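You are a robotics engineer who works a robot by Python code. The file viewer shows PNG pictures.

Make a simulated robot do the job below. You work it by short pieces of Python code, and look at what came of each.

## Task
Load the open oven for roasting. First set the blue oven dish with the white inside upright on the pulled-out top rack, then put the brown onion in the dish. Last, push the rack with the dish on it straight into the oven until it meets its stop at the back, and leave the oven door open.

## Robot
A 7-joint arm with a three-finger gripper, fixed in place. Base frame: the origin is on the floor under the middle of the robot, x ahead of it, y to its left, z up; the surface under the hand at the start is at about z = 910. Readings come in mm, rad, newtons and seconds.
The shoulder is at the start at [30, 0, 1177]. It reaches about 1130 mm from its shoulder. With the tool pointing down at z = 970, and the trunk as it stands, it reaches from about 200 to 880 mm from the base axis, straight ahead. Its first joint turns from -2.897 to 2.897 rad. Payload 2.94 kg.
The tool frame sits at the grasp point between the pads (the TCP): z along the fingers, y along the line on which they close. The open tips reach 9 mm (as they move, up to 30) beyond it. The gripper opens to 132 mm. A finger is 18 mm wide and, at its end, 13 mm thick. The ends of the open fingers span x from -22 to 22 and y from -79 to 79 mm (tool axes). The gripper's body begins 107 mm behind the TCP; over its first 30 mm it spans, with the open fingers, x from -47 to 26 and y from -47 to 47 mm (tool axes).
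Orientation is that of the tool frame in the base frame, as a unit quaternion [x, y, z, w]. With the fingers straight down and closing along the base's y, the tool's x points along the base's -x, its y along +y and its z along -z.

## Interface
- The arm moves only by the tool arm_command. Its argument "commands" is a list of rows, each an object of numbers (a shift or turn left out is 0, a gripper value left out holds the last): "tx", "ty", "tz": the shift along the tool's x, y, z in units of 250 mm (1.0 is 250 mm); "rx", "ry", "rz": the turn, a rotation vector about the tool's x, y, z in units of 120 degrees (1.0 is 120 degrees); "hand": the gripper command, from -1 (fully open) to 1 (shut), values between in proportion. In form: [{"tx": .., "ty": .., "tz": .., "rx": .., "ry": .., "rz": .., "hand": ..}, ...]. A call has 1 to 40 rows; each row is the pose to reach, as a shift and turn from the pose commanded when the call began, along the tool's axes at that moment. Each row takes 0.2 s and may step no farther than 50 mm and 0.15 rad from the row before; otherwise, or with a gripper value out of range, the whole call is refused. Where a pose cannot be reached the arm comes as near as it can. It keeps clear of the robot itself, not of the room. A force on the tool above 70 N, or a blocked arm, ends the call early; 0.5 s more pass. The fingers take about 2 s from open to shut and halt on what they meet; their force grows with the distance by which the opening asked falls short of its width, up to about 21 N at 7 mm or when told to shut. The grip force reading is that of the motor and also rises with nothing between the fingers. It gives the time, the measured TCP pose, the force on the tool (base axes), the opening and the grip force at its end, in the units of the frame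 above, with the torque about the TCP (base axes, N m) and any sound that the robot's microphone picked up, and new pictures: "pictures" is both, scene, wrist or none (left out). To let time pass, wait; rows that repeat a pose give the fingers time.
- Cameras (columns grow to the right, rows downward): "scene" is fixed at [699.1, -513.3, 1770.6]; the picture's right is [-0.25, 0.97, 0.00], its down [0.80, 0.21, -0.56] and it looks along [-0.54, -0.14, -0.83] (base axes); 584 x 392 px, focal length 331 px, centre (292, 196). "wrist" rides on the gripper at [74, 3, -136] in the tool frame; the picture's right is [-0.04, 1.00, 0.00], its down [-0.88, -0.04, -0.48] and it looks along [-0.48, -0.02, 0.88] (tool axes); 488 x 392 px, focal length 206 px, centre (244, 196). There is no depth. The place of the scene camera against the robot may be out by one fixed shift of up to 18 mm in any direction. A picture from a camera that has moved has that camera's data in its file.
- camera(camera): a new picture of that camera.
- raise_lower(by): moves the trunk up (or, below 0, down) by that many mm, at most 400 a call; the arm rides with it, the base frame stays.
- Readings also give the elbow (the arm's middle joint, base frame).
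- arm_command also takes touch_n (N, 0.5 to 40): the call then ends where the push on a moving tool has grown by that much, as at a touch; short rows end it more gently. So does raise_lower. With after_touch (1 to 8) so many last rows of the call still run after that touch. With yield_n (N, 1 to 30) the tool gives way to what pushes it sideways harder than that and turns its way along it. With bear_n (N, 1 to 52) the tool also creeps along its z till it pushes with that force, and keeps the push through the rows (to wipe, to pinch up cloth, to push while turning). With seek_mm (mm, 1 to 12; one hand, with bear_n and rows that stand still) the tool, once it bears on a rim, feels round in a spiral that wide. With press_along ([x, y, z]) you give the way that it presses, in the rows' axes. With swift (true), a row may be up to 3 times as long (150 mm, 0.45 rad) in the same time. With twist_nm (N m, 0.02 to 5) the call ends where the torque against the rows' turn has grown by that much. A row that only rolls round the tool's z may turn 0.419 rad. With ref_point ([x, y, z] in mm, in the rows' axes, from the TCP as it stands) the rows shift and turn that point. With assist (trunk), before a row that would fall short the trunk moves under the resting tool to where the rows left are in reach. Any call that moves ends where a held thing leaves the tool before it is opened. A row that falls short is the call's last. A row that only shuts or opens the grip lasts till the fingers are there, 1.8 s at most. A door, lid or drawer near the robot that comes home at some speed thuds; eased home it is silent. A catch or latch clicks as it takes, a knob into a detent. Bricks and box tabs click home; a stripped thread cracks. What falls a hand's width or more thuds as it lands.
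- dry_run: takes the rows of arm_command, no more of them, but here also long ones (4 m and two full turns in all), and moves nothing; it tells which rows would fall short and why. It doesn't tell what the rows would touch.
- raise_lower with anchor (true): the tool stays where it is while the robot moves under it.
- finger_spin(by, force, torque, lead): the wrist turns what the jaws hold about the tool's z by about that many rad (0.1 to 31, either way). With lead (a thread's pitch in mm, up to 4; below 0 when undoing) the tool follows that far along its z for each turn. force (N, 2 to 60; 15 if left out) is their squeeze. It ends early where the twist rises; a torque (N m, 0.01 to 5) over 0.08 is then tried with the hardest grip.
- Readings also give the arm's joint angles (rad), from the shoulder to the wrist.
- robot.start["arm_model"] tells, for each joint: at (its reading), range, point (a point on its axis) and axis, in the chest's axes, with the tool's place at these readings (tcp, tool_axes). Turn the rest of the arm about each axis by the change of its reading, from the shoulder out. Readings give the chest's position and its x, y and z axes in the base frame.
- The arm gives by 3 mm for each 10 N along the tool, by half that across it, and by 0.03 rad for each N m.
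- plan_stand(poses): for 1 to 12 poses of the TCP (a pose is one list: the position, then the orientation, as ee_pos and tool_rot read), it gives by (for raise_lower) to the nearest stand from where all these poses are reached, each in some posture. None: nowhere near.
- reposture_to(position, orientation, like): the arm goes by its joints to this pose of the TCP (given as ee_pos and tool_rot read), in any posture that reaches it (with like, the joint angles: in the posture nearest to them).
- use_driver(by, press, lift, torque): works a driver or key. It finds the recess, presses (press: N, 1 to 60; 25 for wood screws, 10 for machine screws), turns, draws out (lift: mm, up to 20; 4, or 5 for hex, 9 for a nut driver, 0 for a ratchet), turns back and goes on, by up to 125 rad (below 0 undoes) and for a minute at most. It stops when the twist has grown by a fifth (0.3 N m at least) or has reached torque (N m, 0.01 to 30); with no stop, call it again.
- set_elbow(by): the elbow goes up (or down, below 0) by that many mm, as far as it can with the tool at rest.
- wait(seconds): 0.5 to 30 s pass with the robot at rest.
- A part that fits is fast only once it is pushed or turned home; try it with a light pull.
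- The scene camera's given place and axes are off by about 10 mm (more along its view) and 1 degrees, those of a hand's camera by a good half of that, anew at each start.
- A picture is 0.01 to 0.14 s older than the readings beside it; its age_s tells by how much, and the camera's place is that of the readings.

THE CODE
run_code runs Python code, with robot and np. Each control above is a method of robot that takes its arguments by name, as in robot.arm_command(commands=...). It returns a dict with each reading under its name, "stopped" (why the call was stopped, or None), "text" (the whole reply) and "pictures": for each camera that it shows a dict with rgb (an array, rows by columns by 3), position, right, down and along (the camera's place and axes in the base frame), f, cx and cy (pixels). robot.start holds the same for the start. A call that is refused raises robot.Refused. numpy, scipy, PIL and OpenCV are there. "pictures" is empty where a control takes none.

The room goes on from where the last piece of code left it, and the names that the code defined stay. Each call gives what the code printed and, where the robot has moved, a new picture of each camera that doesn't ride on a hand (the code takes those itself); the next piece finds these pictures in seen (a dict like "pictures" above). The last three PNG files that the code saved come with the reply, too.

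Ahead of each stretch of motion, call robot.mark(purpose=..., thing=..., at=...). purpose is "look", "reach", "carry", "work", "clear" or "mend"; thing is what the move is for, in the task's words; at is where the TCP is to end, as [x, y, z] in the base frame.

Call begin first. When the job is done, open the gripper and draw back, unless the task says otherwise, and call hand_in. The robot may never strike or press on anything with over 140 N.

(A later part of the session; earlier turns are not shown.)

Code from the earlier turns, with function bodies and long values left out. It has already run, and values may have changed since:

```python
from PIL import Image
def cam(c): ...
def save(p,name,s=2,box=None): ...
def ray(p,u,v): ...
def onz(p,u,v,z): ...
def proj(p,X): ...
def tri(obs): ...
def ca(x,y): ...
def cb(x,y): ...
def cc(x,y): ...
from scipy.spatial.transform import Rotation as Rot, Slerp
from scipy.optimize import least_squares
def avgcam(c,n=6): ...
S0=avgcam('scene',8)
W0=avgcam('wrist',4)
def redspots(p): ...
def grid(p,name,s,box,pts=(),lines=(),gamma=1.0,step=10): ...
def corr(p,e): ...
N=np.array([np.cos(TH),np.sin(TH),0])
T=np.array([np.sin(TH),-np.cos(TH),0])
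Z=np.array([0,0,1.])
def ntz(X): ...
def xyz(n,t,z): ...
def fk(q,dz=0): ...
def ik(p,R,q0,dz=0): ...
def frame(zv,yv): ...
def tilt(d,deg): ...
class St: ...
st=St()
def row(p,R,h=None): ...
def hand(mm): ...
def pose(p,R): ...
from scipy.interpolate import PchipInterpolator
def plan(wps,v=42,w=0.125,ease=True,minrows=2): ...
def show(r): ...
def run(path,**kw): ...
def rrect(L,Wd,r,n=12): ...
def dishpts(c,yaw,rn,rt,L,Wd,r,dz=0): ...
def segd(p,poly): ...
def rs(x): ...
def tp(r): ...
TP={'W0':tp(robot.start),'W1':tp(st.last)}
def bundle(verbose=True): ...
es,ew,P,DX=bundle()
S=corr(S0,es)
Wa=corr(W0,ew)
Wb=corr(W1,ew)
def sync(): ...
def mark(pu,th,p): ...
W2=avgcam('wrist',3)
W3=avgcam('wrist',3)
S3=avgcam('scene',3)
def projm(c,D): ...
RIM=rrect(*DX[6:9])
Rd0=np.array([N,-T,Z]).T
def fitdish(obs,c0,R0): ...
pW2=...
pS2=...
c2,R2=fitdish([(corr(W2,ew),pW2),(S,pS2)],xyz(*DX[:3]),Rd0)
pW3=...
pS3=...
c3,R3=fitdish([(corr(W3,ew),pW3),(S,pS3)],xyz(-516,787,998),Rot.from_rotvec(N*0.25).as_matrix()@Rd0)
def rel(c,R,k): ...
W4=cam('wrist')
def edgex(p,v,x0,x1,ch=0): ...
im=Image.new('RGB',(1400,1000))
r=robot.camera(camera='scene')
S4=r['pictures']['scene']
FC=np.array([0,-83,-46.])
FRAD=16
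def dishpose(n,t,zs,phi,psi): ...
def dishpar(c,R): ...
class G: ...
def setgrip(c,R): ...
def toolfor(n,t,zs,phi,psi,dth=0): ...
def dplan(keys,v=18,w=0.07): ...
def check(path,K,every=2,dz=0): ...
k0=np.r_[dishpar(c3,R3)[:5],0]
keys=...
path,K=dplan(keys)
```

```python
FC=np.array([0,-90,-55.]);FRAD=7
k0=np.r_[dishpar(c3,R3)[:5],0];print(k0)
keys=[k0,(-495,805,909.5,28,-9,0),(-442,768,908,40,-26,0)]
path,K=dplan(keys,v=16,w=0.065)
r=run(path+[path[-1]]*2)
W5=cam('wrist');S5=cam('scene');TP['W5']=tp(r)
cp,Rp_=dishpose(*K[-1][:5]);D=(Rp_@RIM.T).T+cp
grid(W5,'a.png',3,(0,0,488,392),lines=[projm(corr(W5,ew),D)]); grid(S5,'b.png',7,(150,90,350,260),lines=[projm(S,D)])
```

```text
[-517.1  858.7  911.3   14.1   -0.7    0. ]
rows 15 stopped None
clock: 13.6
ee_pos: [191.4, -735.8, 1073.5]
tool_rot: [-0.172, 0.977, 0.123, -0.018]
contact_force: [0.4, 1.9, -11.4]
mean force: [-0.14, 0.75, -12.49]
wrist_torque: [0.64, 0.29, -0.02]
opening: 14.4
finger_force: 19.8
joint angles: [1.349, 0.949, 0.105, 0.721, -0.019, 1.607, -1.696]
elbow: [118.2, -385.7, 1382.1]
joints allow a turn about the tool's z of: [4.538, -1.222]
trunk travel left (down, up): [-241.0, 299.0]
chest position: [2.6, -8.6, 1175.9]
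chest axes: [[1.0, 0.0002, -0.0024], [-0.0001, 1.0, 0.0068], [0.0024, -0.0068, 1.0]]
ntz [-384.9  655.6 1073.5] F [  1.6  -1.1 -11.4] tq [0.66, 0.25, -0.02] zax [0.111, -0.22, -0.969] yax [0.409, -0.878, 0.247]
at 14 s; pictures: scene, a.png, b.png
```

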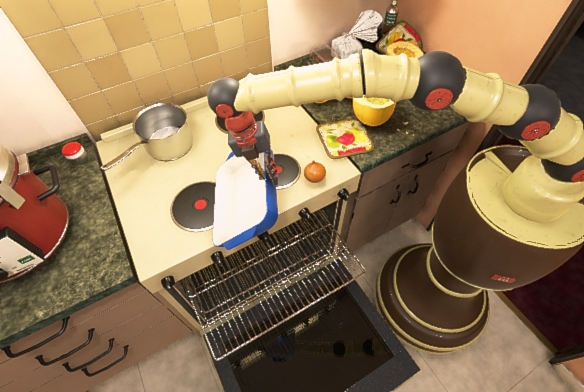

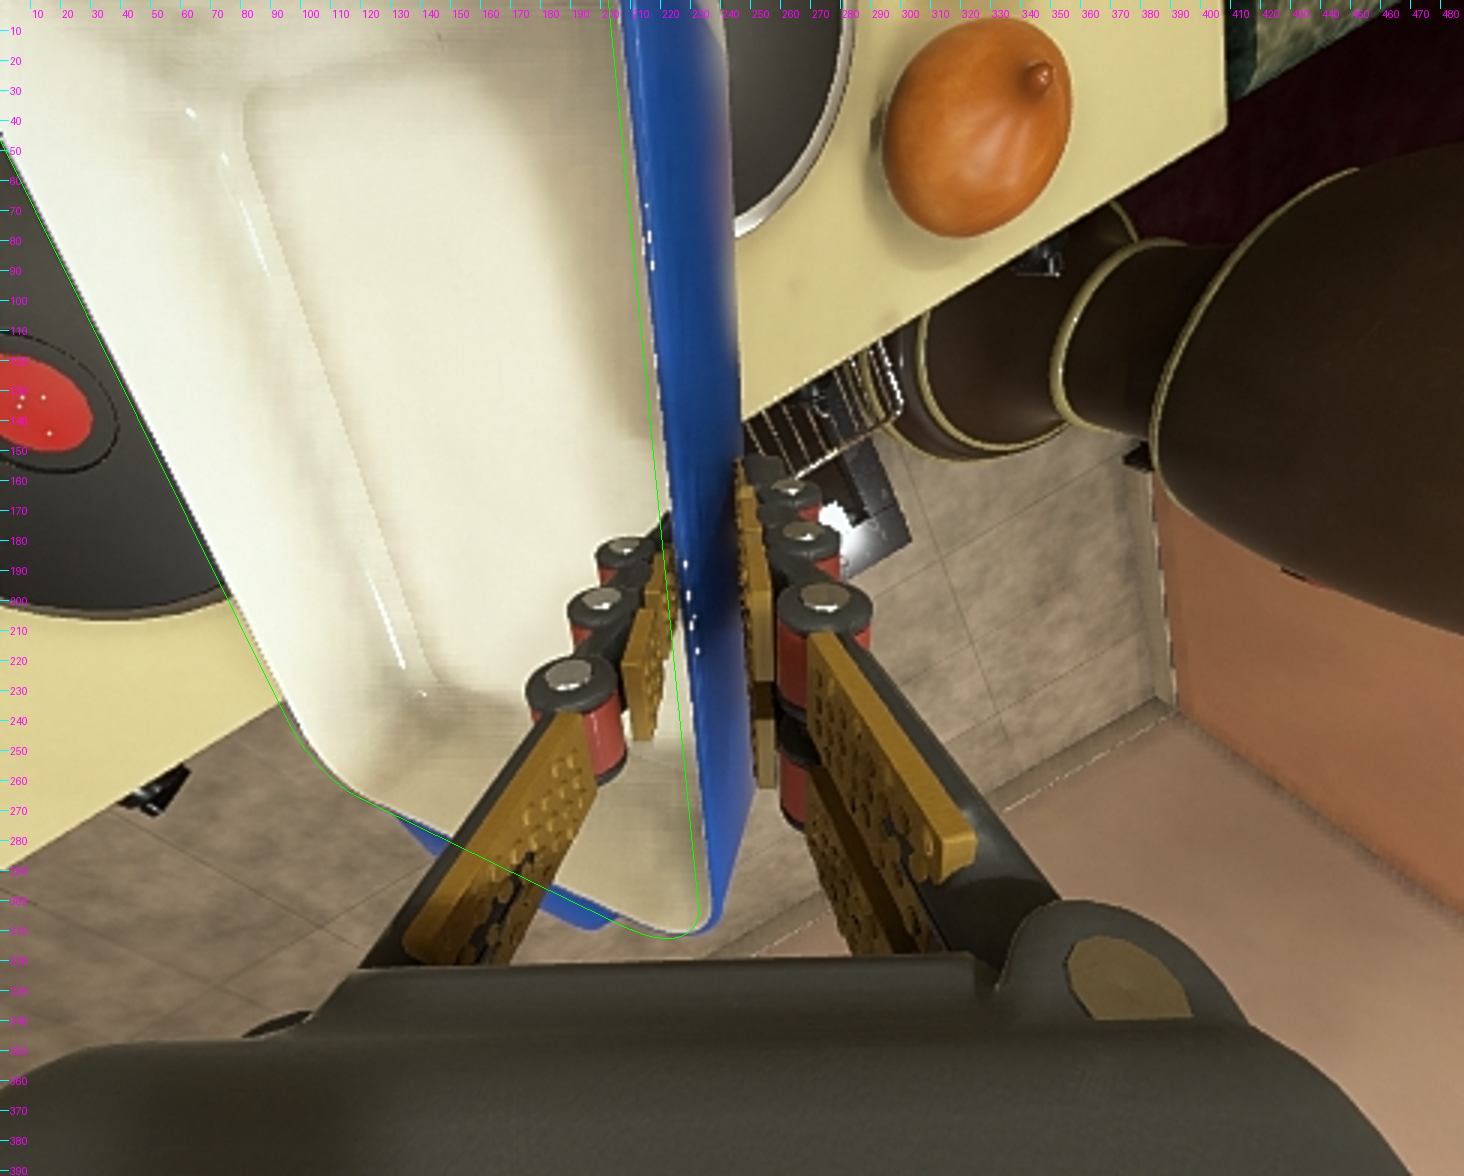

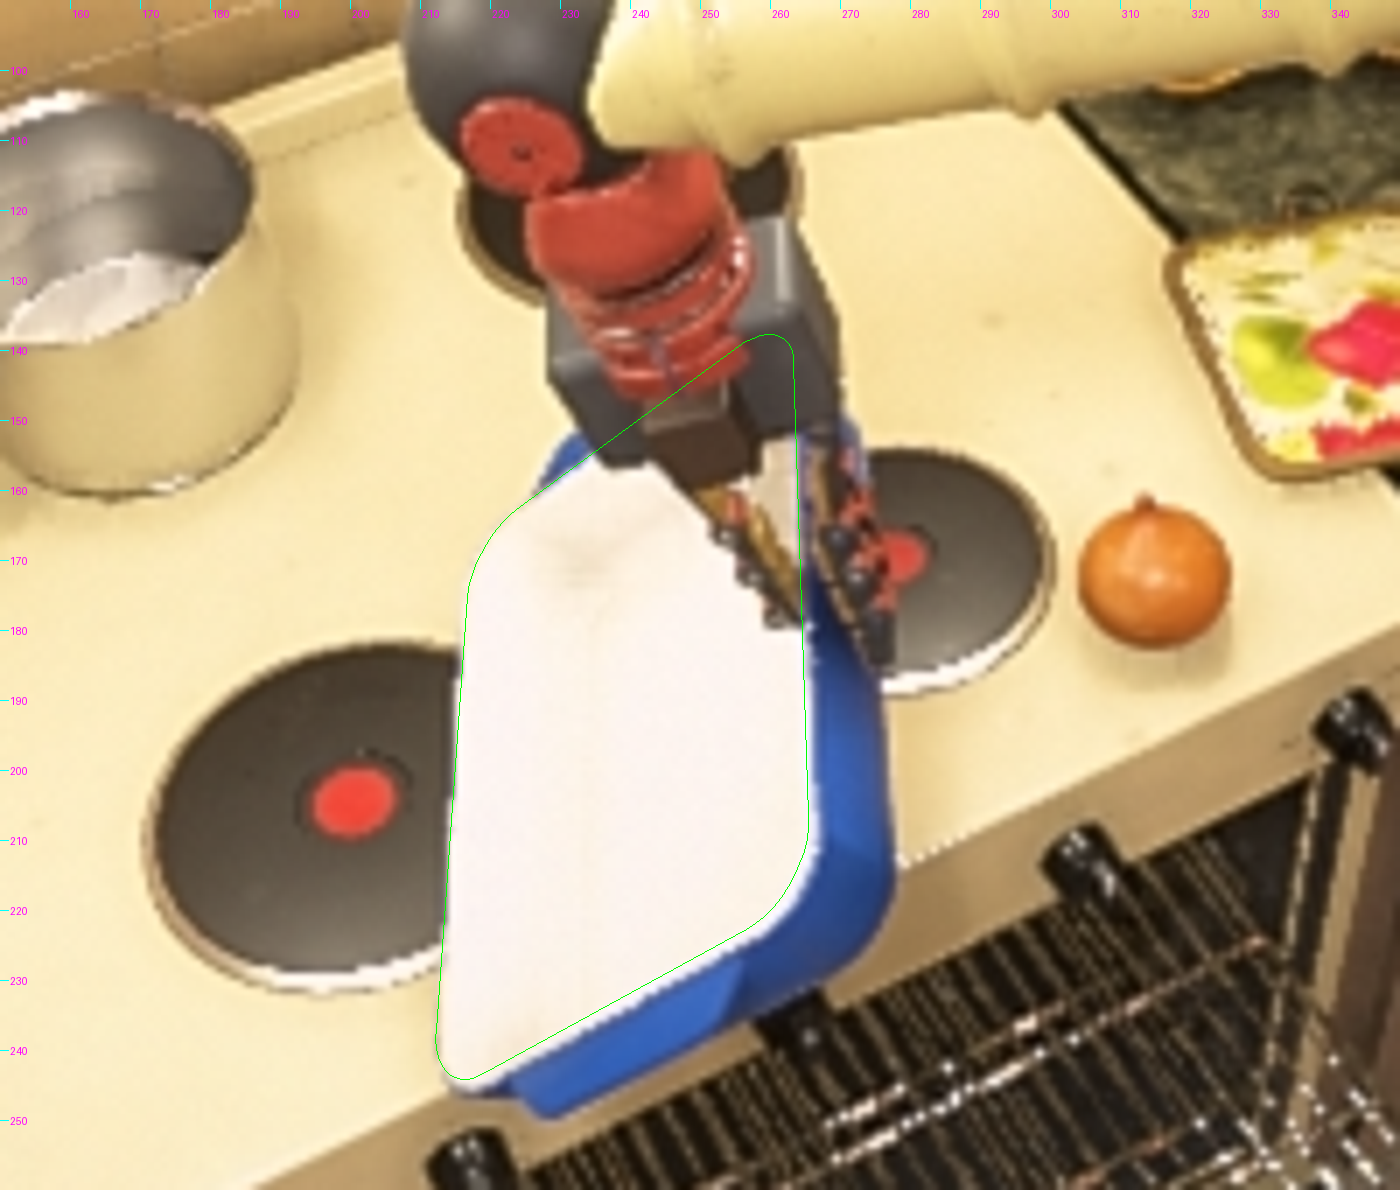

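```python
from scipy.ndimage import map_coordinates
def rimpts(C,c,R,rad=7,thr=35):
    """white-to-blue border near the predicted rim"""
    D=(R@RIM.T).T+c;poly=projm(C,D);cen=projm(C,c)[0];a=np.asarray(C['rgb'],float);out=[]
    d=np.r_[0,np.cumsum(np.linalg.norm(np.diff(poly,axis=0),axis=1))]
    for s in np.arange(0,d[-1]-1,6):
        p=np.array([np.interp(s,d,poly[:,i]) for i in(0,1)]);q=np.array([np.interp(s+1,d,poly[:,i]) for i in(0,1)])
        if not(rad+1<p[0]<a.shape[1]-rad-1 and rad+1<p[1]<a.shape[0]-rad-1): continue
        t=(q-p)/np.linalg.norm(q-p);n=np.array([t[1],-t[0]]);n*=np.sign(n@(p-cen))
        ss=np.arange(-rad,rad,.25);xy=p+ss[:,None]*n-0.5
        rr=map_coordinates(a[...,0],[xy[:,1],xy[:,0]],order=1);bb=map_coordinates(a[...,2],[xy[:,1],xy[:,0]],order=1)
        if rr[0]<140 or bb[0]<0.68*rr[0]: continue
        i=np.where(rr<np.maximum.accumulate(rr)-thr)[0]
        if len(i)==0 or i[0]<3: continue
        i=i[0]
        if np.max((bb-rr)[i:i+8])<-12 or np.max(bb[i+3:i+9],initial=0)<85: continue
        out.append(p+ss[i]*n)
    return np.array(out)
def fitauto(Wp,Sp,c,R,rad=7,draw=False):
    CW=corr(Wp,ew);CS=corr(Sp,es)
    for it,rd in enumerate((rad,4)):
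        obs=[(CW,rimpts(CW,c,R,rd)),(CS,rimpts(CS,c,R,max(3,rd//2)))]
        def rs(x):
            D=(Rot.from_rotvec(x[3:]).as_matrix()@R@RIM.T).T+c+x[:3];r=[]
            for C,pp in obs:
                poly=projm(C,D); r+=[segd(p,poly) for p in pp]
            return r
        s=least_squares(rs,np.zeros(6),x_scale=[1,1,1,.01,.01,.01],loss='soft_l1',f_scale=.7)
        R=Rot.from_rotvec(s.x[3:]).as_matrix()@R;c=c+s.x[:3]
    print('n',[len(o[1]) for o in obs],'med res',np.median(s.fun).round(2),'par',dishpar(c,R))
    if draw:
        D=(R@RIM.T).T+c
        grid(Wp,'a.png',3,(0,0,488,392),pts=obs[0][1],lines=[projm(CW,D)])
    return c,R
def rel(c,R,k):
    p,Rt=TP[k]; a=c+R@[0,DX[7]/2,0];M=Rt.T@R
    print(k,'rim mid in tool',Rt.T@(a-p),'theta',(np.degrees(np.arcsin(-M[2,1]))-10.8).round(1),'yaw,roll',np.degrees(M[1:,0]).round(1))
c3b,R3b=fitauto(W3,S3,c3,R3);rel(c3b,R3b,'W3')
c4,R4=fitauto(W4,S4,c3,R3);rel(c4,R4,'W4')
c5,R5=fitauto(W5,S5,cp,Rp_,draw=True);rel(c5,R5,'W5')
for c,R,k in((c4,R4,'W4'),(c5,R5,'W5')):
    for zc in(-40,-45): print(k,ntz(c+R@[0,0,zc]-TP[k][0]),ntz(c+R@FC-TP[k][0]))
```

```text
n [60, 26] med res 0.25 par [-516.6  858.2  910.8   14.3   -0.4    0.4]
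W3 rim mid in tool [  2.1  -5.5 -14.8] theta 14.3 yaw,roll [-0.2 -0.1]
n [57, 25] med res 0.21 par [-517.   858.8  912.1   13.9   -0.5    0. ]
W4 rim mid in tool [  1.6  -5.3 -14.8] theta 13.9 yaw,roll [-0.2  0.3]
n [75, 20] med res 0.21 par [-439.3  766.9  907.5   39.7  -25.3   -0. ]
W5 rim mid in tool [  1.5  -5.  -10.7] theta 14.6 yaw,roll [-0.3  0.4]
W4 [ -2.5  96.7 -49. ] [ -3.2 180.4 -85.1]
W4 [ -2.5  95.5 -53.8] [ -3.2 180.4 -85.1]
W5 [-28.9  57.3 -90. ] [ -54.4  111.2 -159. ]
W5 [-27.5  54.4 -93.8] [ -54.4  111.2 -159. ]
at 14 s; pictures: a.png
```

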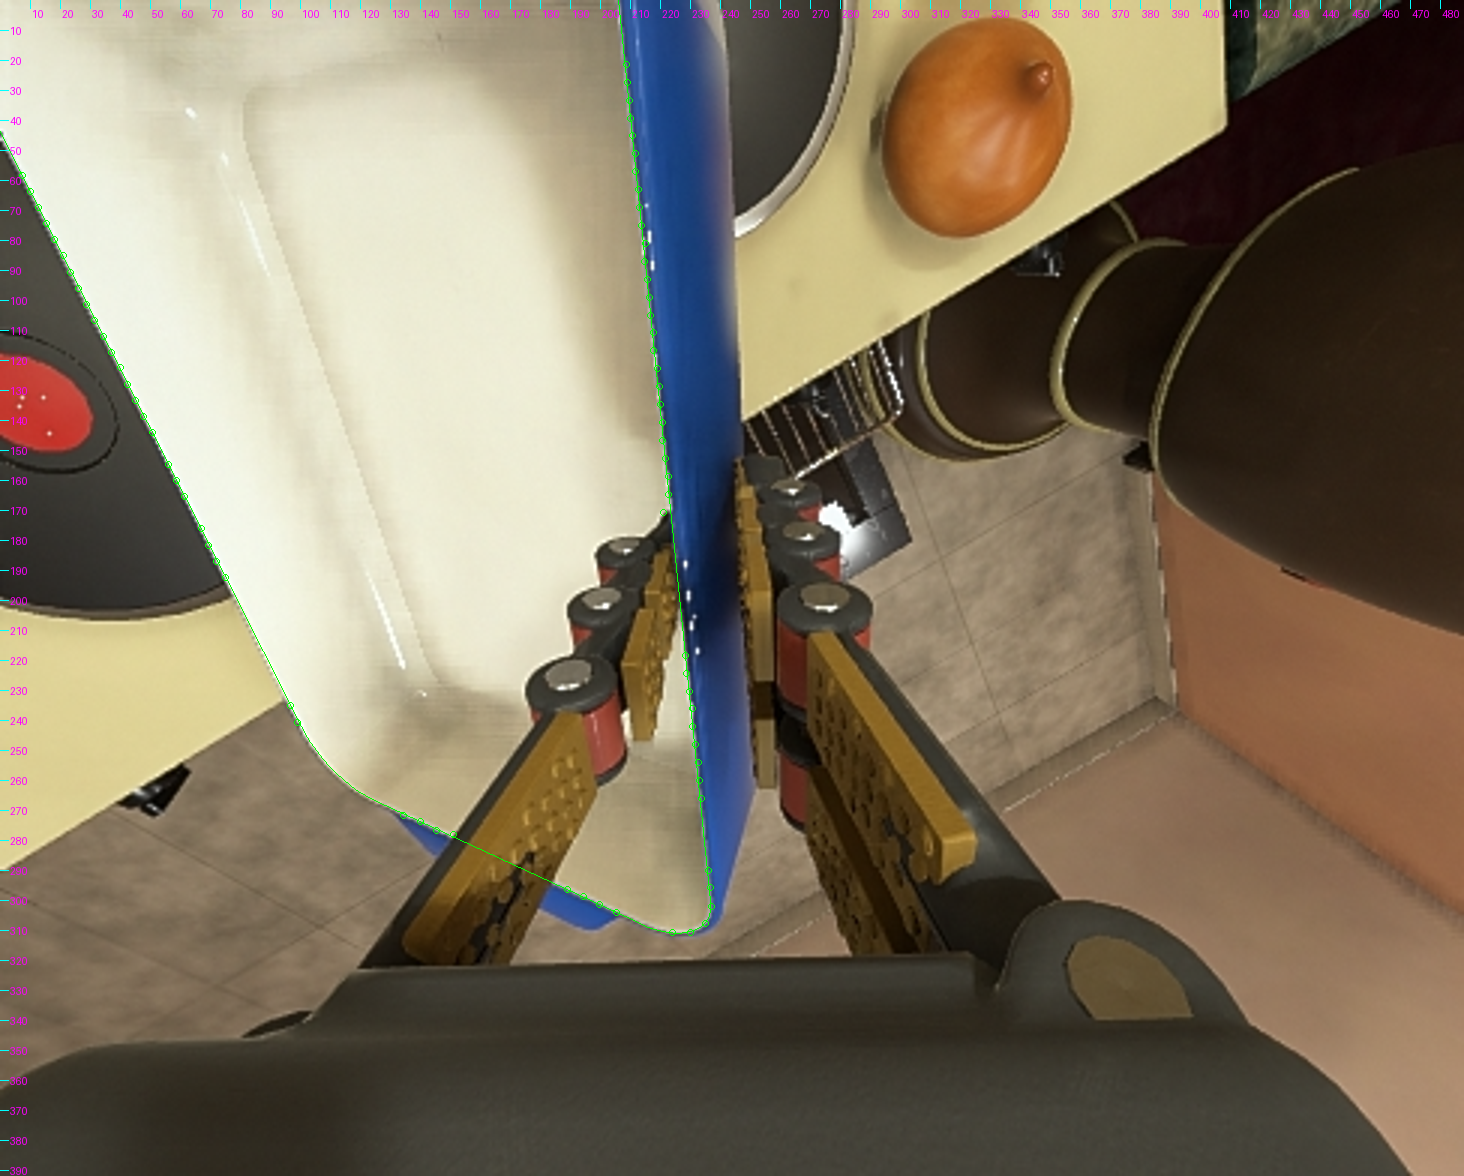

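```python
setgrip(c5,R5)
k0=np.r_[dishpar(c5,R5)[:5],0]
keys=[k0,(-395,748,907.5,41,-58,-2),(-385,722,907.5,46,-95,-6),(-384,715,907.5,62,-135,-14)]
path,K=dplan(keys,v=24,w=0.10);print(len(path));check(path,K)
print(robot.dry_run(commands=[row(*a) for a in path])['text'])
```

```text
24
0 [-437.1  766.2  907.5   39.7  -26.5   -0. ] tcp [-382.   654.8 1071.6] wr [-411.5  712.2 1331.7] r 829 e 0.0 [1.34, 0.98, 0.1, 0.7, -0.02, 1.61, -1.67] plate gap 70
2 [-423.5  762.1  907.5   39.8  -34.1   -0.4] tcp [-354.3  659.3 1071.9] wr [-392.4  714.1 1331.4] r 821 e 0.0 [1.32, 0.94, 0.12, 0.75, 0.02, 1.59, -1.52] plate gap 45
4 [-406.6  755.8  907.5   40.3  -45.2   -1.1] tcp [-319.8  669.  1072.8] wr [-371.2  719.  1331. ] r 815 e 0.0 [1.3, 0.91, 0.13, 0.78, 0.08, 1.58, -1.3] plate gap 16
6 [-395.9  749.1  907.5   40.9  -56.3   -1.9] tcp [-295.5  681.5 1074.1] wr [-360.8  724.2 1330.5] r 814 e 0.0 [1.28, 0.9, 0.13, 0.79, 0.14, 1.58, -1.1] plate gap 3
8 [-391.2  741.2  907.5   41.7  -67.2   -2.8] tcp [-281.9  694.9 1075.9] wr [-361.5  727.4 1329.8] r 817 e 0.0 [1.28, 0.92, 0.12, 0.77, 0.2, 1.58, -0.92] plate gap 7
10 [-387.7  732.2  907.5   43.1  -78.1   -3.9] tcp [-275.4  708.1 1078.6] wr [-370.   727.2 1328.6] r 821 e 0.0 [1.29, 0.94, 0.11, 0.75, 0.28, 1.58, -0.75] plate gap 24
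12 [-385.6  724.6  907.5   44.8  -88.8   -5.2] tcp [-275.7  722.  1082. ] wr [-385.3  723.4 1326.6] r 824 e 0.0 [1.31, 0.96, 0.1, 0.73, 0.36, 1.57, -0.59] plate gap 48
14 [-384.8  720.8  907.5   47.   -99.3   -6.6] tcp [-282.7  737.2 1086.1] wr [-405.9  716.1 1323.2] r 828 e 0.0 [1.34, 0.99, 0.09, 0.71, 0.45, 1.55, -0.44] plate gap 72
16 [-384.4  718.3  907.5   50.  -109.4   -8.3] tcp [-295.4  749.2 1091.3] wr [-431.1  700.6 1317.3] r 828 e 0.0 [1.37, 0.99, 0.09, 0.71, 0.55, 1.51, -0.33] plate gap 92
18 [-384.2  716.4  907.5   53.8 -119.   -10.2] tcp [-312.   755.9 1097.2] wr [-456.6  674.9 1307.8] r 820 e 0.0 [1.42, 0.96, 0.11, 0.76, 0.67, 1.44, -0.26] plate gap 106
20 [-384.   715.3  907.5   58.2 -128.1  -12.3] tcp [-330.1  757.  1102.9] wr [-477.9  640.2 1293.6] r 803 e 0.0 [1.46, 0.9, 0.16, 0.84, 0.81, 1.34, -0.25] plate gap 114
22 [-384.   715.   907.5   61.5 -134.1  -13.8] tcp [-342.6  754.5 1106.5] wr [-488.2  612.4 1280.9] r 787 e 0.0 [1.5, 0.85, 0.2, 0.91, 0.91, 1.27, -0.27] plate gap 117
23 [-384.   715.   907.5   62.  -135.   -14. ] tcp [-344.5  753.9 1107. ] wr [-489.4  607.8 1278.7] r 784 e 0.0 [1.5, 0.84, 0.21, 0.92, 0.93, 1.26, -0.28] plate gap 117
every row is in reach
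at 14 s; pictures: scene
```

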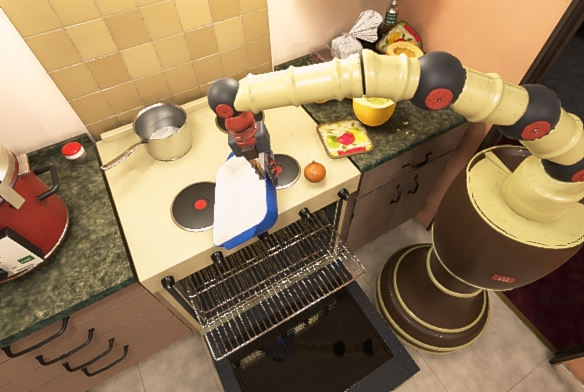

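```python
keys=[k0,(-393,755,907.5,41,-58,-2),(-386,724,907.5,46,-95,-6),(-386,715,917,63,-135,-14)]
path,K=dplan(keys,v=24,w=0.10)
r=run(path+[path[-1]]*2)
W6=cam('wrist');S6=cam('scene');TP['W6']=tp(r)
cp,Rp_=dishpose(*K[-1][:5])
c6,R6=fitauto(W6,S6,cp,Rp_,rad=12,draw=True);rel(c6,R6,'W6')
grid(S6,'b.png',6,(150,90,380,290),lines=[projm(S,(R6@RIM.T).T+c6)])
```

```text
rows 26 stopped None
clock: 19.2
ee_pos: [286.3, -779.2, 1115.5]
tool_rot: [0.629, 0.642, 0.302, 0.318]
contact_force: [-0.2, -0.7, -16.0]
mean force: [1.56, -0.58, -13.24]
wrist_torque: [-0.08, -0.3, 0.06]
opening: 5.1
finger_force: 20.8
joint angles: [1.515, 0.798, 0.23, 0.951, 0.972, 1.269, -0.332]
elbow: [50.4, -373.3, 1412.2]
joints allow a turn about the tool's z of: [3.316, -2.793]
trunk travel left (down, up): [-241.0, 299.0]
chest position: [2.5, -8.9, 1176.7]
chest axes: [[1.0, -0.0001, -0.0019], [0.0001, 1.0, 0.0074], [0.0019, -0.0074, 1.0]]
ntz [-348.5  753.4 1115.5] F [ -0.6   0.4 -16. ] tq [-0.27, 0.16, 0.06] zax [0.549, 0.566, -0.615] yax [0.454, 0.417, 0.788]
n [23, 4] med res 0.19 par [-381.5  725.   913.3   63.7 -135.     1.7]
W6 rim mid in tool [ 2.6  1.2 -7.7] theta 0.9 yaw,roll [-0.2 -0.3]
at 19 s; pictures: scene, a.png, b.png
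```

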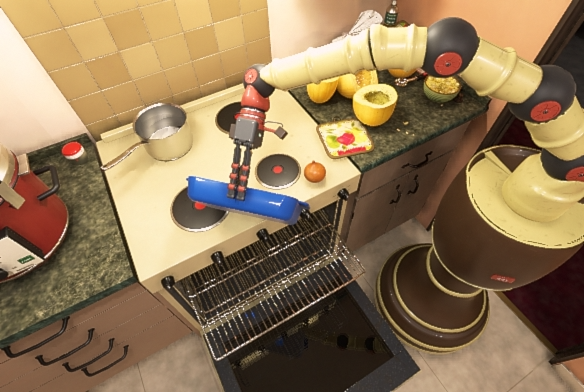

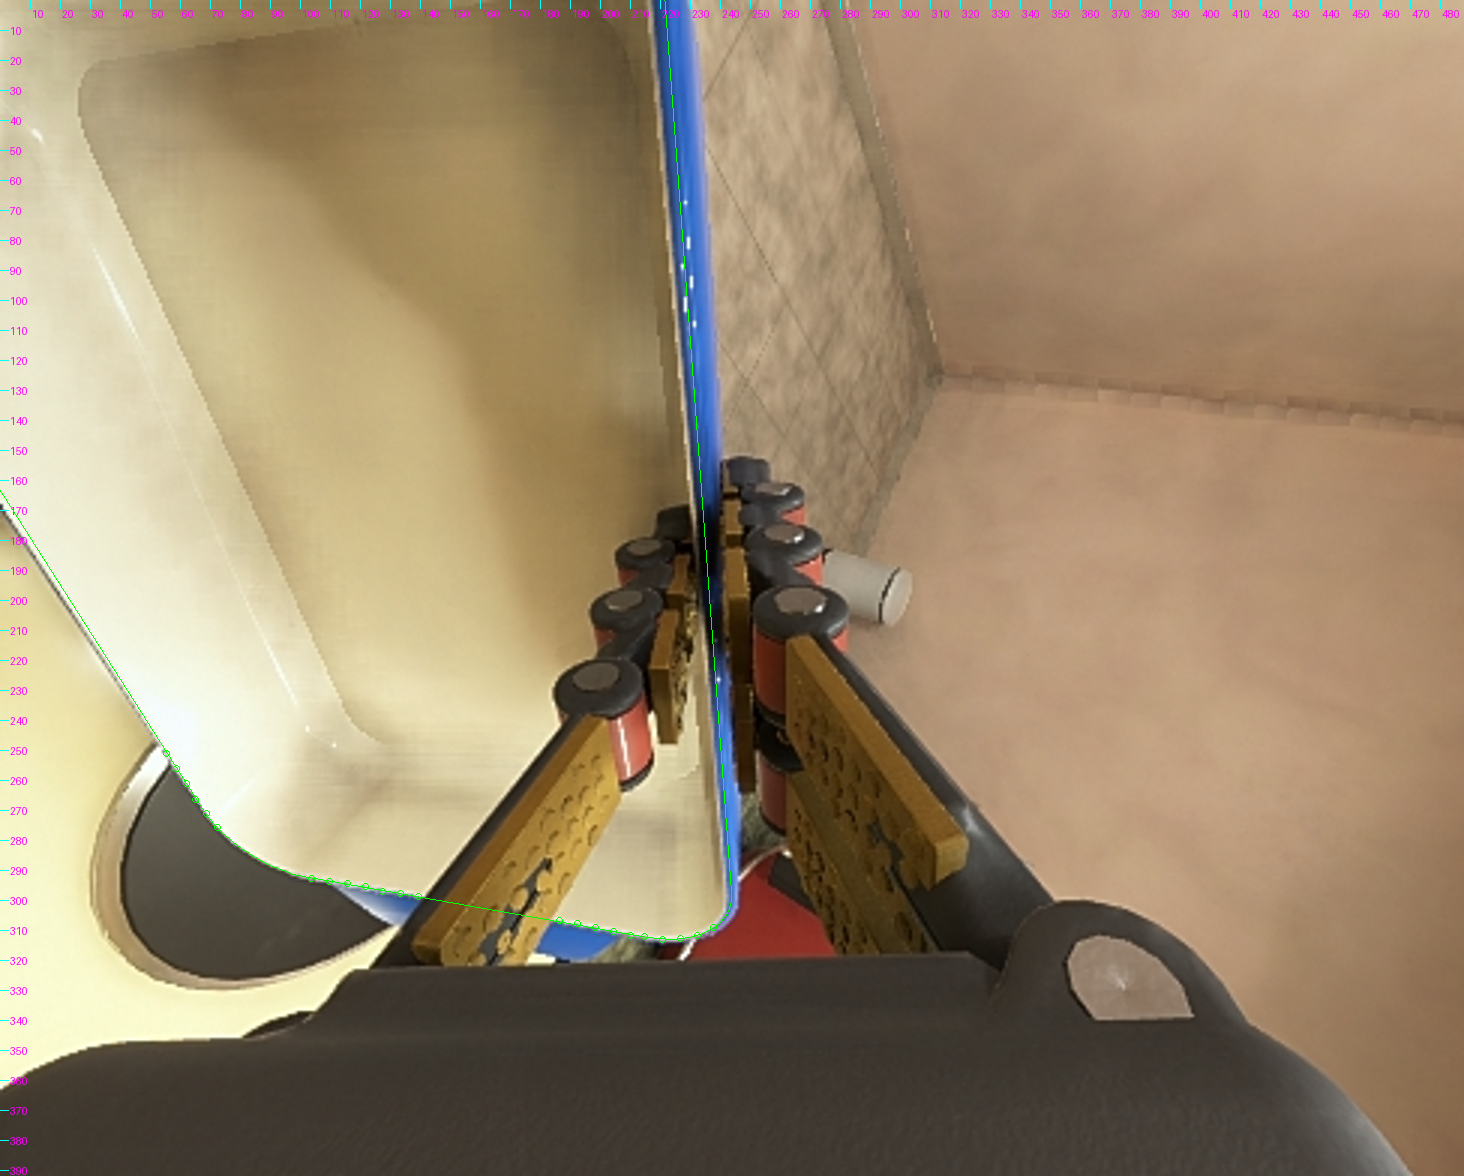

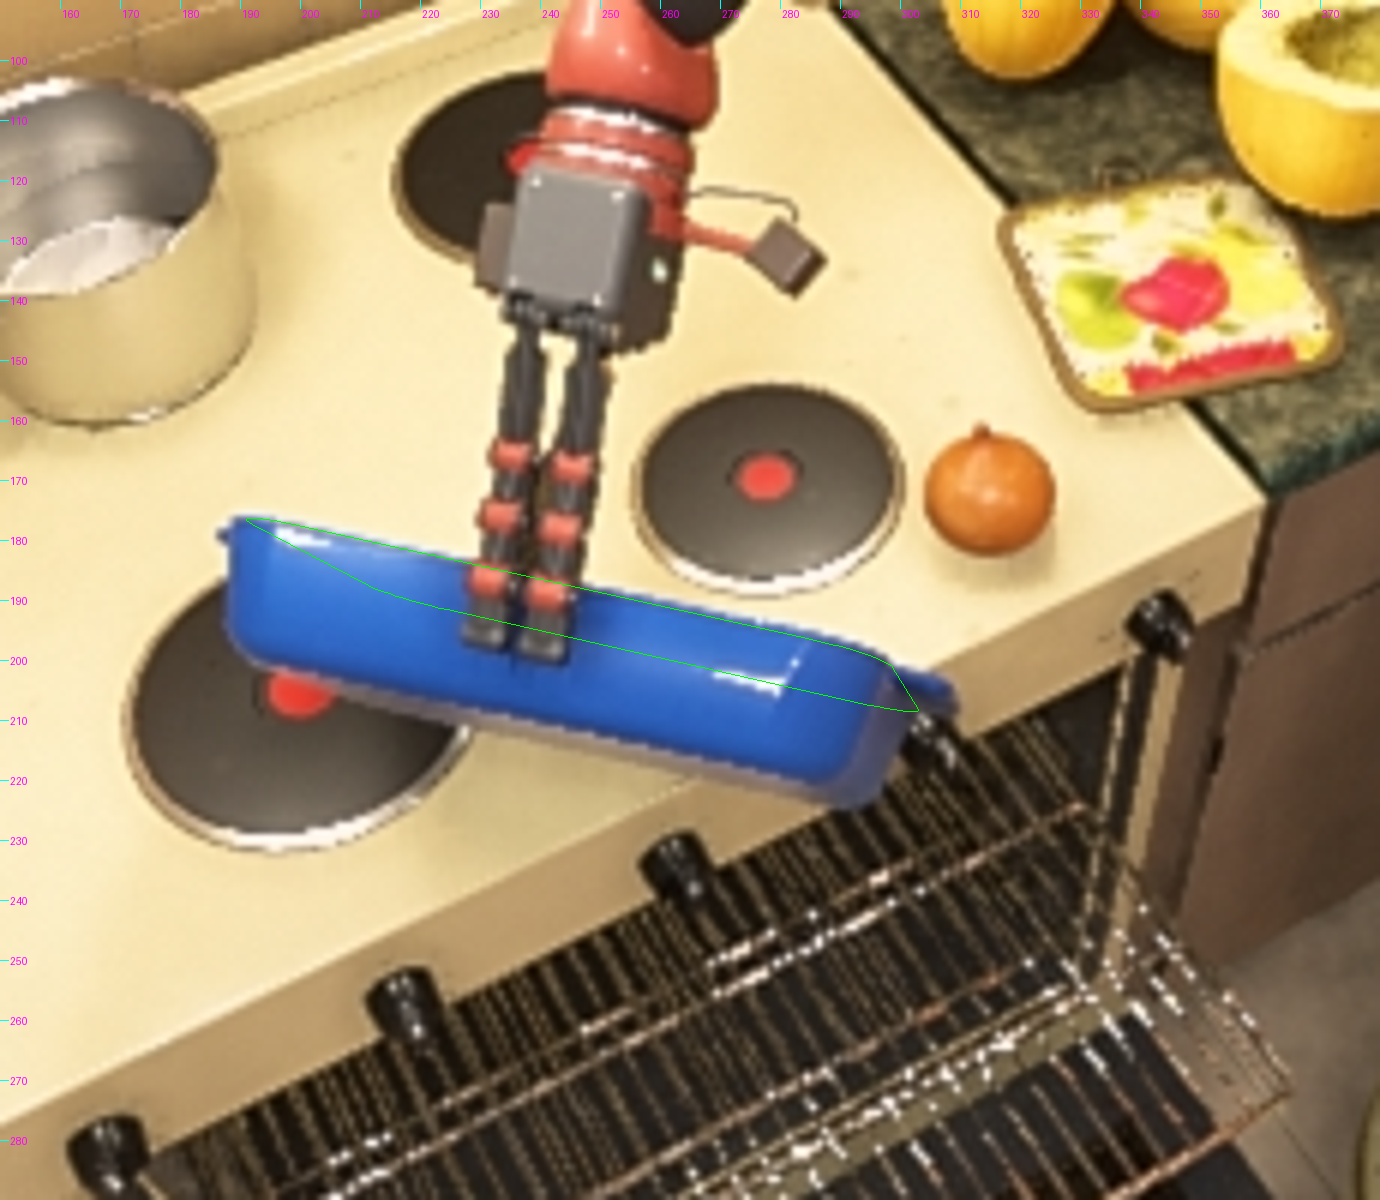

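```python
pW6=np.array([(658,10),(674,200),(694,450),(722,820),(725,900),(700,934),(660,939),(570,922),(400,892),(300,876),(220,828),(165,755),(80,628),(5,513)])/3
pS6=np.array([(300,524),(400,545),(650,596),(800,628)])/6+[150,90]
c6,R6=fitdish([(corr(W6,ew),pW6)],c6,R6);rel(c6,R6,'W6');print(dishpar(c6,R6))
grid(W5,'a.png',10,(240,60,370,200),gamma=0.7)
grid(W0,'b.png',14,(235,190,325,260),gamma=0.7)
grid(S0,'c.png',12,(290,180,380,290),gamma=0.8)
```

```text
centre [-389.   717.3 1024.9] x [-0.697, 0.717, 0.013] y [0.328, 0.302, 0.895] tilt 63.5 res [0.3 0.1 0.4 0.2 0.6 0.2 0.2 0.4 0.2 0.5 0.5 0.3 0.3 0.2]
W6 rim mid in tool [-1.3 -0.1 -8.3] theta 0.7 yaw,roll [-0.4  0.9]
[-383.4  724.6  912.8   63.5 -134.2    0.7]
at 19 s; pictures: a.png, b.png, c.png
```

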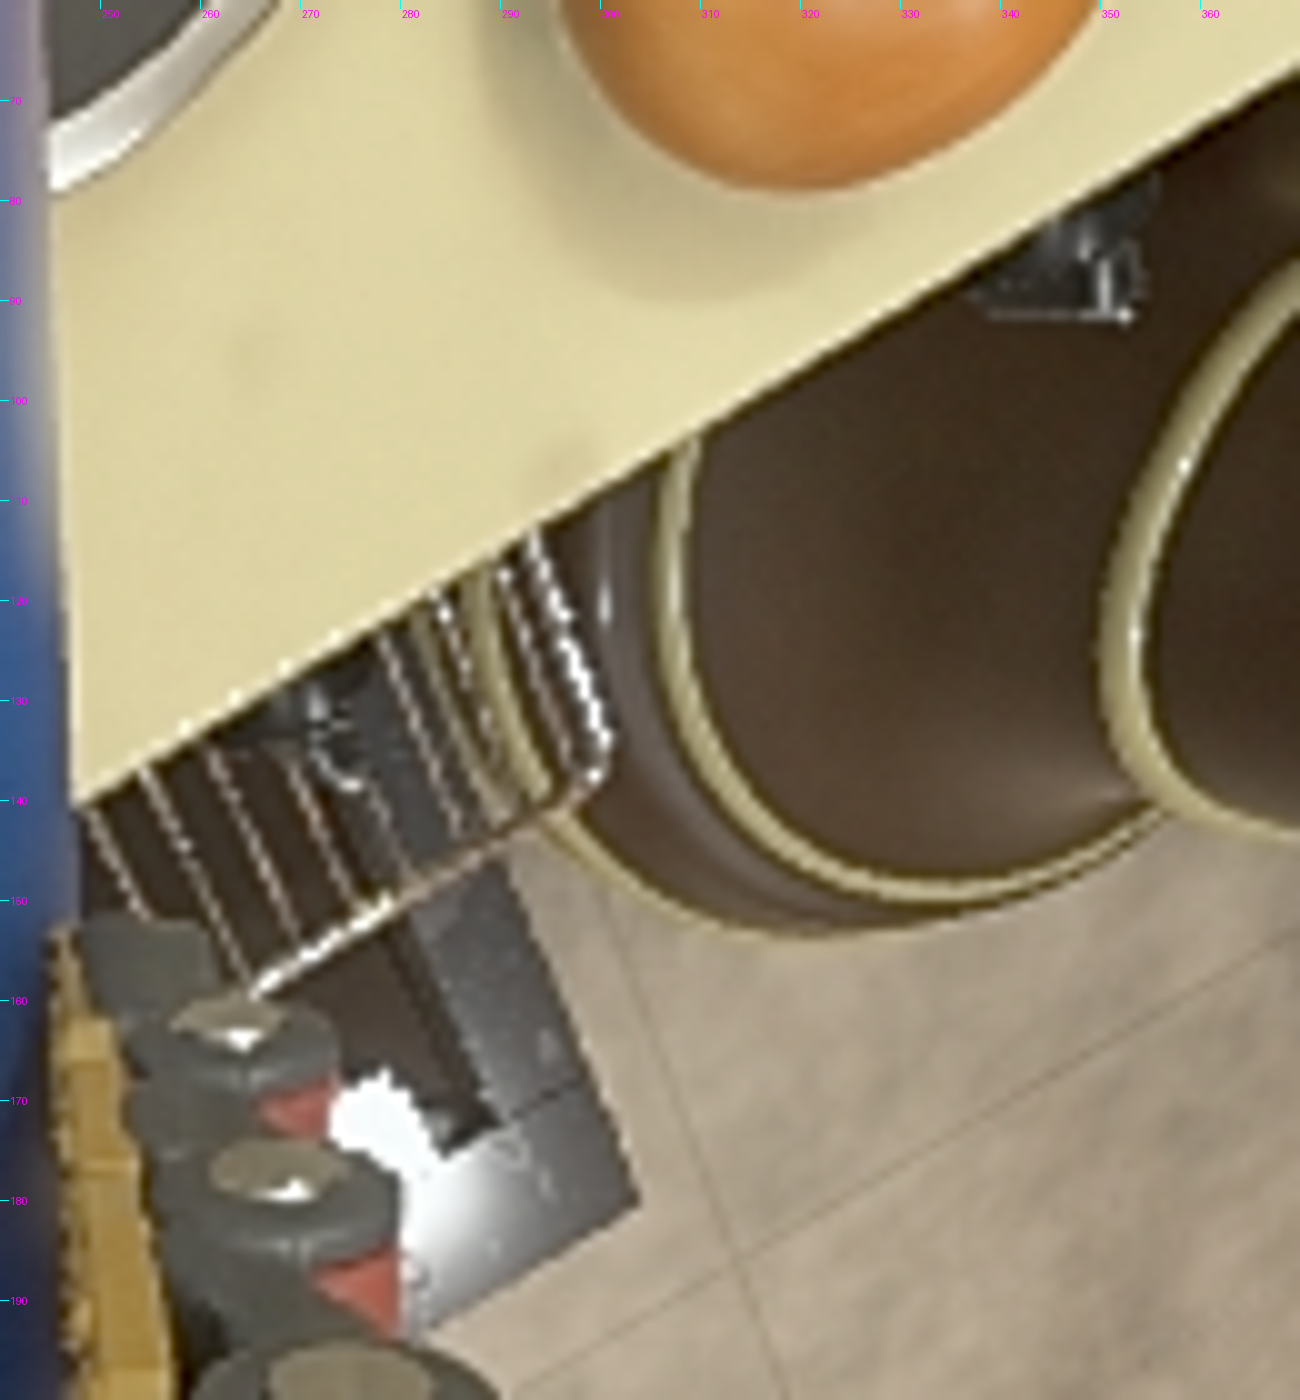

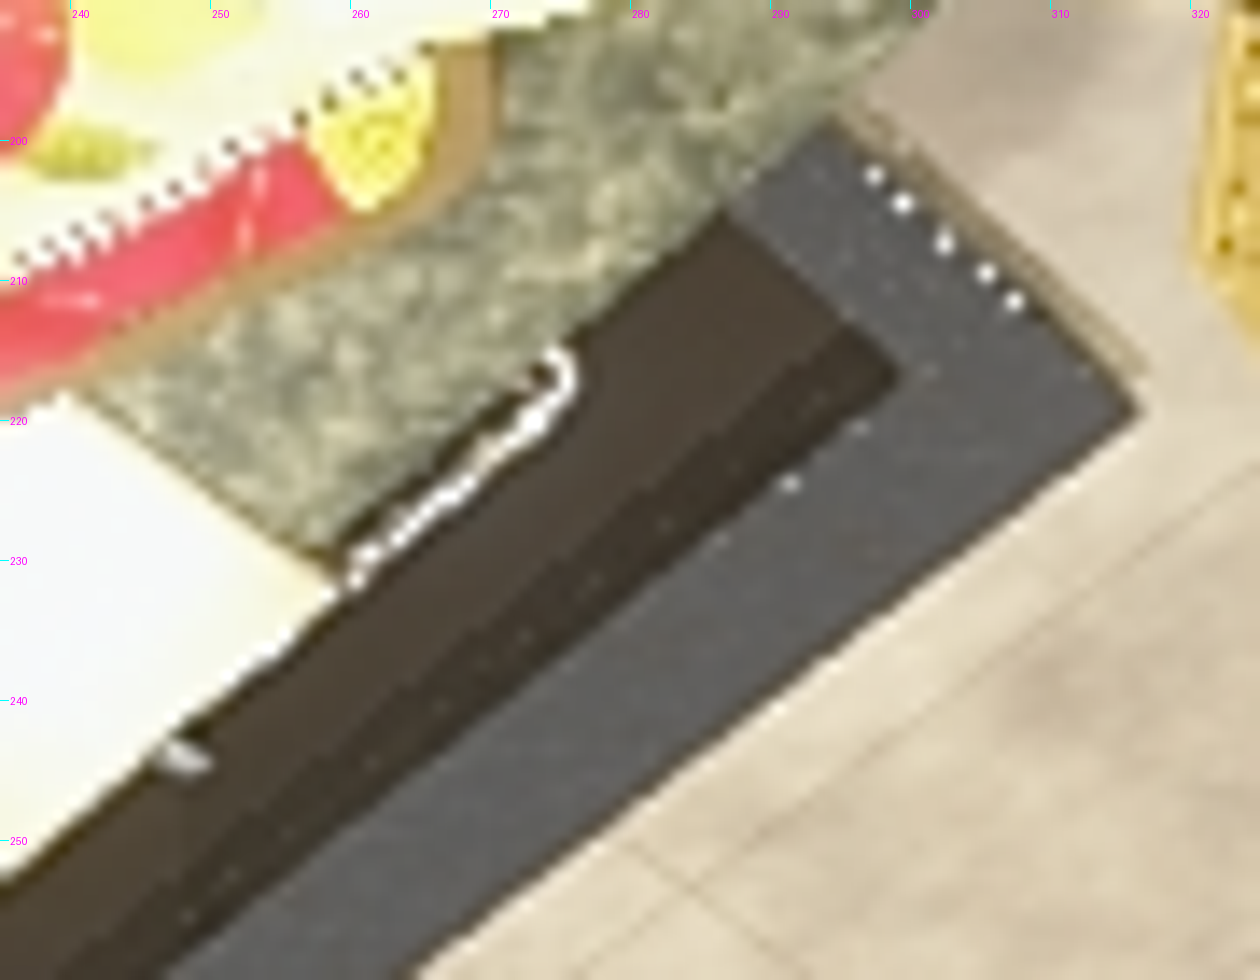

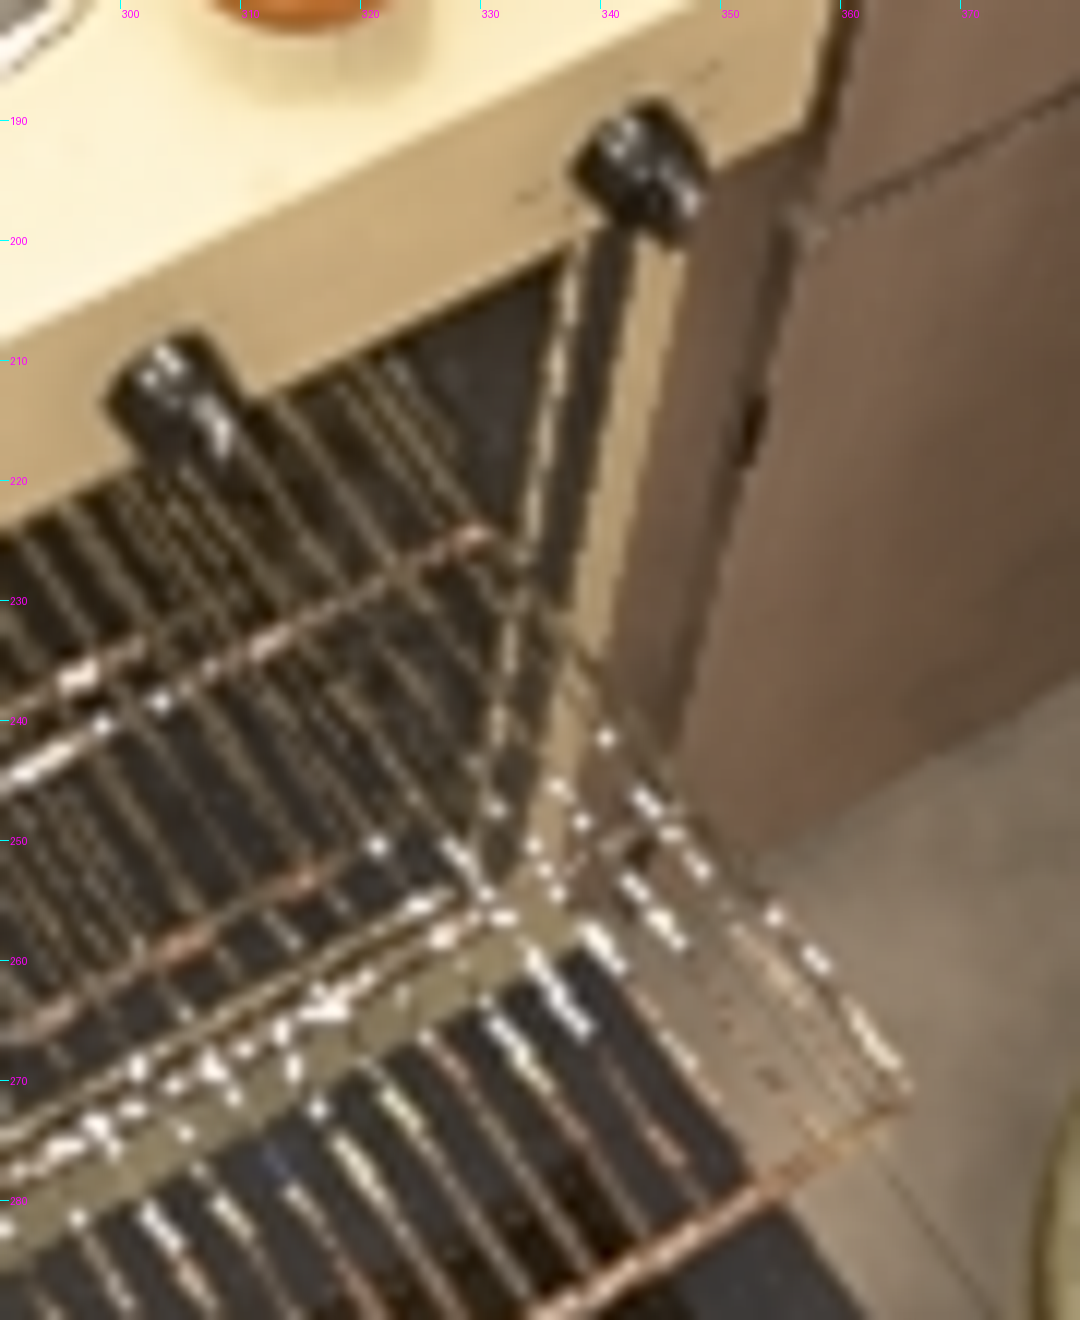

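```python
We=corr(W5,ew)
for n,o in {'rackR':[(S,365.8,271.2),(Wa,275.7,216.8),(We,300.2,135.5)],'door':[(S,420,369.3),(Wa,316.6,219.2),(We,304.2,180.3)],
  'cFR':[(S,361,173),(Wa,259.3,231.7),(We,409.3,42.7)],'otip':[(S,313.5,161),(Wb,394.5,235.5),(We,347.5,24.5)],'onion':[(S,315,172.2),(Wb,382.8,221.2),(We,325.2,44)],
  'knobR':[(S,346.5,197),(We,351,89)],'knob2':[(S,308,216.5),(We,273,135.5),(Wa,248,244)]}.items():
    X,e=tri(o);print(n,ntz(X),e)
def onp(p,u,v,ax,val):
    o,d=ray(p,u,v);return o+d*(val-o@ax)/(d@ax)
zr=551
for n,uv in {'FLcorner':(216.3,359.7),'front mid':(290,316.5),'cross1L':(203,327),'cross1R':(346,249),'cross2L':(189.5,296.5),'cross2R':(330,224.3),'last':(322,210)}.items(): print(n,ntz(onz(S,*uv,zr)))
print('lower rack L',ntz(onp(S,204.5,313,T,1020)),'R',ntz(onp(S,325,248.5,T,396)))
print('panel bottom',ntz(onp(S,357,190.5,N,-358)),ntz(onp(S,290,225,N,-358)),ntz(onp(S,160,292,N,-358)))
print('opening edge',ntz(onp(S,336,205,T,385)),ntz(onp(S,329.5,248,T,385)))
def clear(p,R,c,Rd,q):
    pts,_=fk(q)
    sph=[(p-R[:,2]*d,rad) for d,rad in((30,22),(80,36),(120,54),(160,54),(200,40),(235,45),(268,45))]+[(p+R@[85,3,-150],28)]
    sph+=[(pts[5]+(pts[3]-pts[5])*s,45) for s in(.2,.4,.6,.8,1)]
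    def dist(X):
        n,t,z=ntz(X)
        d1=np.hypot(max(n+358,0),max(z-907,800-z,0)); d2=np.hypot(max(n+318,0),max(z-865,815-z,0))
        return min(d1,d2)
    dh=min(dist(X)-rad for X,rad in sph)
    dd=np.nan
    if c is not None:
        D=np.r_[RIM*[1.02,1.03,1],RIM*[.94,.92,1]+[0,0,-62],[[sx*175,sy*62,-5] for sx in(-1,1) for sy in(-1,1)]]
        dd=min(dist(X) for X in (Rd@D.T).T+c)
    return dh,dd
def check(path,K,every=2):
    q=np.array(st.last['joint angles'])
    for i,((p,R,h),k) in enumerate(zip(path,K)):
        q,e=ik(p,R,q)
        if i%every==0 or i==len(path)-1:
            pts,_=fk(q);c,Rd=dishpose(*k[:5]) if k is not None else (None,None)
            print(i,k,'tcp',ntz(p),'wr',ntz(pts[5]),'r',round(np.linalg.norm(pts[5]-pts[1])),'e',round(e,1),np.round(q,2).tolist(),'clear',np.array(clear(p,R,c,Rd,q)))
setgrip(c6,R6)
k0=np.r_[dishpar(c6,R6)[:5],0]
keys=[k0,(-340,722,932,64,-135,0),(-190,715,925,65,-137,0),(-125,710,830,65,-140,0),(-130,708,660,65,-140,0),(-195,708,580,64,-140,0)]
path,K=dplan(keys,v=30,w=0.10);print(len(path));check(path,K)
```

```text
rackR [-153.7  397.3  555.5] [1.4 1.3 1.9]
door [226.4 350.8 264.7] [2.3 2.4 2.3]
cFR [-356.1  329.5  902.4] [1.2 0.8 1.1]
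otip [-430.8  476.9  979.4] [0.7 0.3 1. ]
onion [-420.   475.1  933.5] [1.4 0.5 1.1]
knobR [-324.1  405.4  860.3] [3.6 3.6]
knob2 [-307.5  514.9  788.2] [55.1 27.5 64.3]
FLcorner [-158.7 1021.9  551. ]
front mid [-155.1  735.6  551. ]
cross1L [-281.5 1021.8  551. ]
cross1R [-270.7  405.4  551. ]
cross2L [-411.  1025.2  551. ]
cross2R [-400.2  396.3  551. ]
last [-478.5  385.9  551. ]
lower rack L [-404.6 1020.   342.6] R [-411.1  396.   298.5]
panel bottom [-358.   328.3  798.4] [-358.   611.2  798.6] [-358.  1067.8  798.5]
opening edge [-394.8  385.   698.8] [-391.6  385.   326.7]
23
0 [-377.8  724.2  916.1   63.6 -134.3    0. ] tcp [-345.2  752.9 1120.9] wr [-493.6  605.8 1288.7] r 786 e 0.0 [1.51, 0.84, 0.21, 0.91, 0.94, 1.29, -0.26] clear [210.7   5.5]
2 [-340.4  722.   932.    64.  -135.     0. ] tcp [-309.1  750.1 1137. ] wr [-456.4  600.4 1303.5] r 761 e 0.0 [1.48, 0.73, 0.25, 1.02, 0.97, 1.23, -0.27] clear [228.8  21.4]
4 [-280.6  719.2  931.    64.5 -135.7    0. ] tcp [-250.9  746.5 1136.4] wr [-397.2  593.8 1301. ] r 719 e 0.0 [1.42, 0.6, 0.31, 1.17, 1.03, 1.14, -0.32] clear [241.9  20.7]
6 [-221.   716.6  928.    64.9 -136.4    0. ] tcp [-192.6  743.3 1133.7] wr [-337.9  588.  1296.8] r 681 e 0.0 [1.35, 0.49, 0.36, 1.29, 1.09, 1.05, -0.35] clear [262.   34.8]
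8 [-166.   713.4  911.5   65.  -137.9    0. ] tcp [-138.5  740.5 1117.2] wr [-280.1  581.4 1280. ] r 644 e 0.0 [1.28, 0.42, 0.42, 1.4, 1.18, 0.94, -0.4] clear [269.3  58.5]
10 [-133.1  711.   863.2   65.  -139.5    0. ] tcp [-106.4  738.9 1069. ] wr [-243.2  575.7 1231.7] r 616 e 0.0 [1.23, 0.4, 0.49, 1.44, 1.29, 0.85, -0.51] clear [248.3  48. ]
12 [-125.1  709.5  806.    65.  -140.     0. ] tcp [ -98.6  737.6 1011.7] wr [-234.2  573.3 1174.5] r 608 e 0.0 [1.22, 0.45, 0.56, 1.43, 1.39, 0.82, -0.63] clear [212.5  37.3]
14 [-126.1  708.6  747.6   65.  -140.     0. ] tcp [-99.6 736.7 953.4] wr [-235.2  572.5 1116.1] r 610 e 0.0 [1.22, 0.53, 0.61, 1.38, 1.47, 0.81, -0.74] clear [171.5  38.9]
16 [-128.3  708.1  689.3   65.  -140.     0. ] tcp [-101.8  736.2  895. ] wr [-237.3  571.9 1057.7] r 619 e 0.0 [1.22, 0.62, 0.65, 1.32, 1.53, 0.8, -0.84] clear [131.7  67.8]
18 [-140.1  708.   633.1   64.9 -140.     0. ] tcp [-113.3  736.4  838.7] wr [-248.6  572.5 1002. ] r 638 e 0.0 [1.24, 0.73, 0.67, 1.24, 1.56, 0.81, -0.9] clear [88.9 58.5]
20 [-177.8  708.   594.1   64.3 -140.     0. ] tcp [-149.7  738.   799.3] wr [-283.9  575.4  964.8] r 667 e 0.0 [1.29, 0.85, 0.63, 1.15, 1.5, 0.82, -0.89] clear [40.2 54.5]
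22 [-195.  708.  580.   64. -140.    0.] tcp [-166.3  738.7  785. ] wr [-300.   576.7  951.5] r 680 e 0.0 [1.31, 0.9, 0.61, 1.11, 1.48, 0.83, -0.88] clear [20.4 50.3]
at 19 s; pictures: none, as the robot has not moved
```

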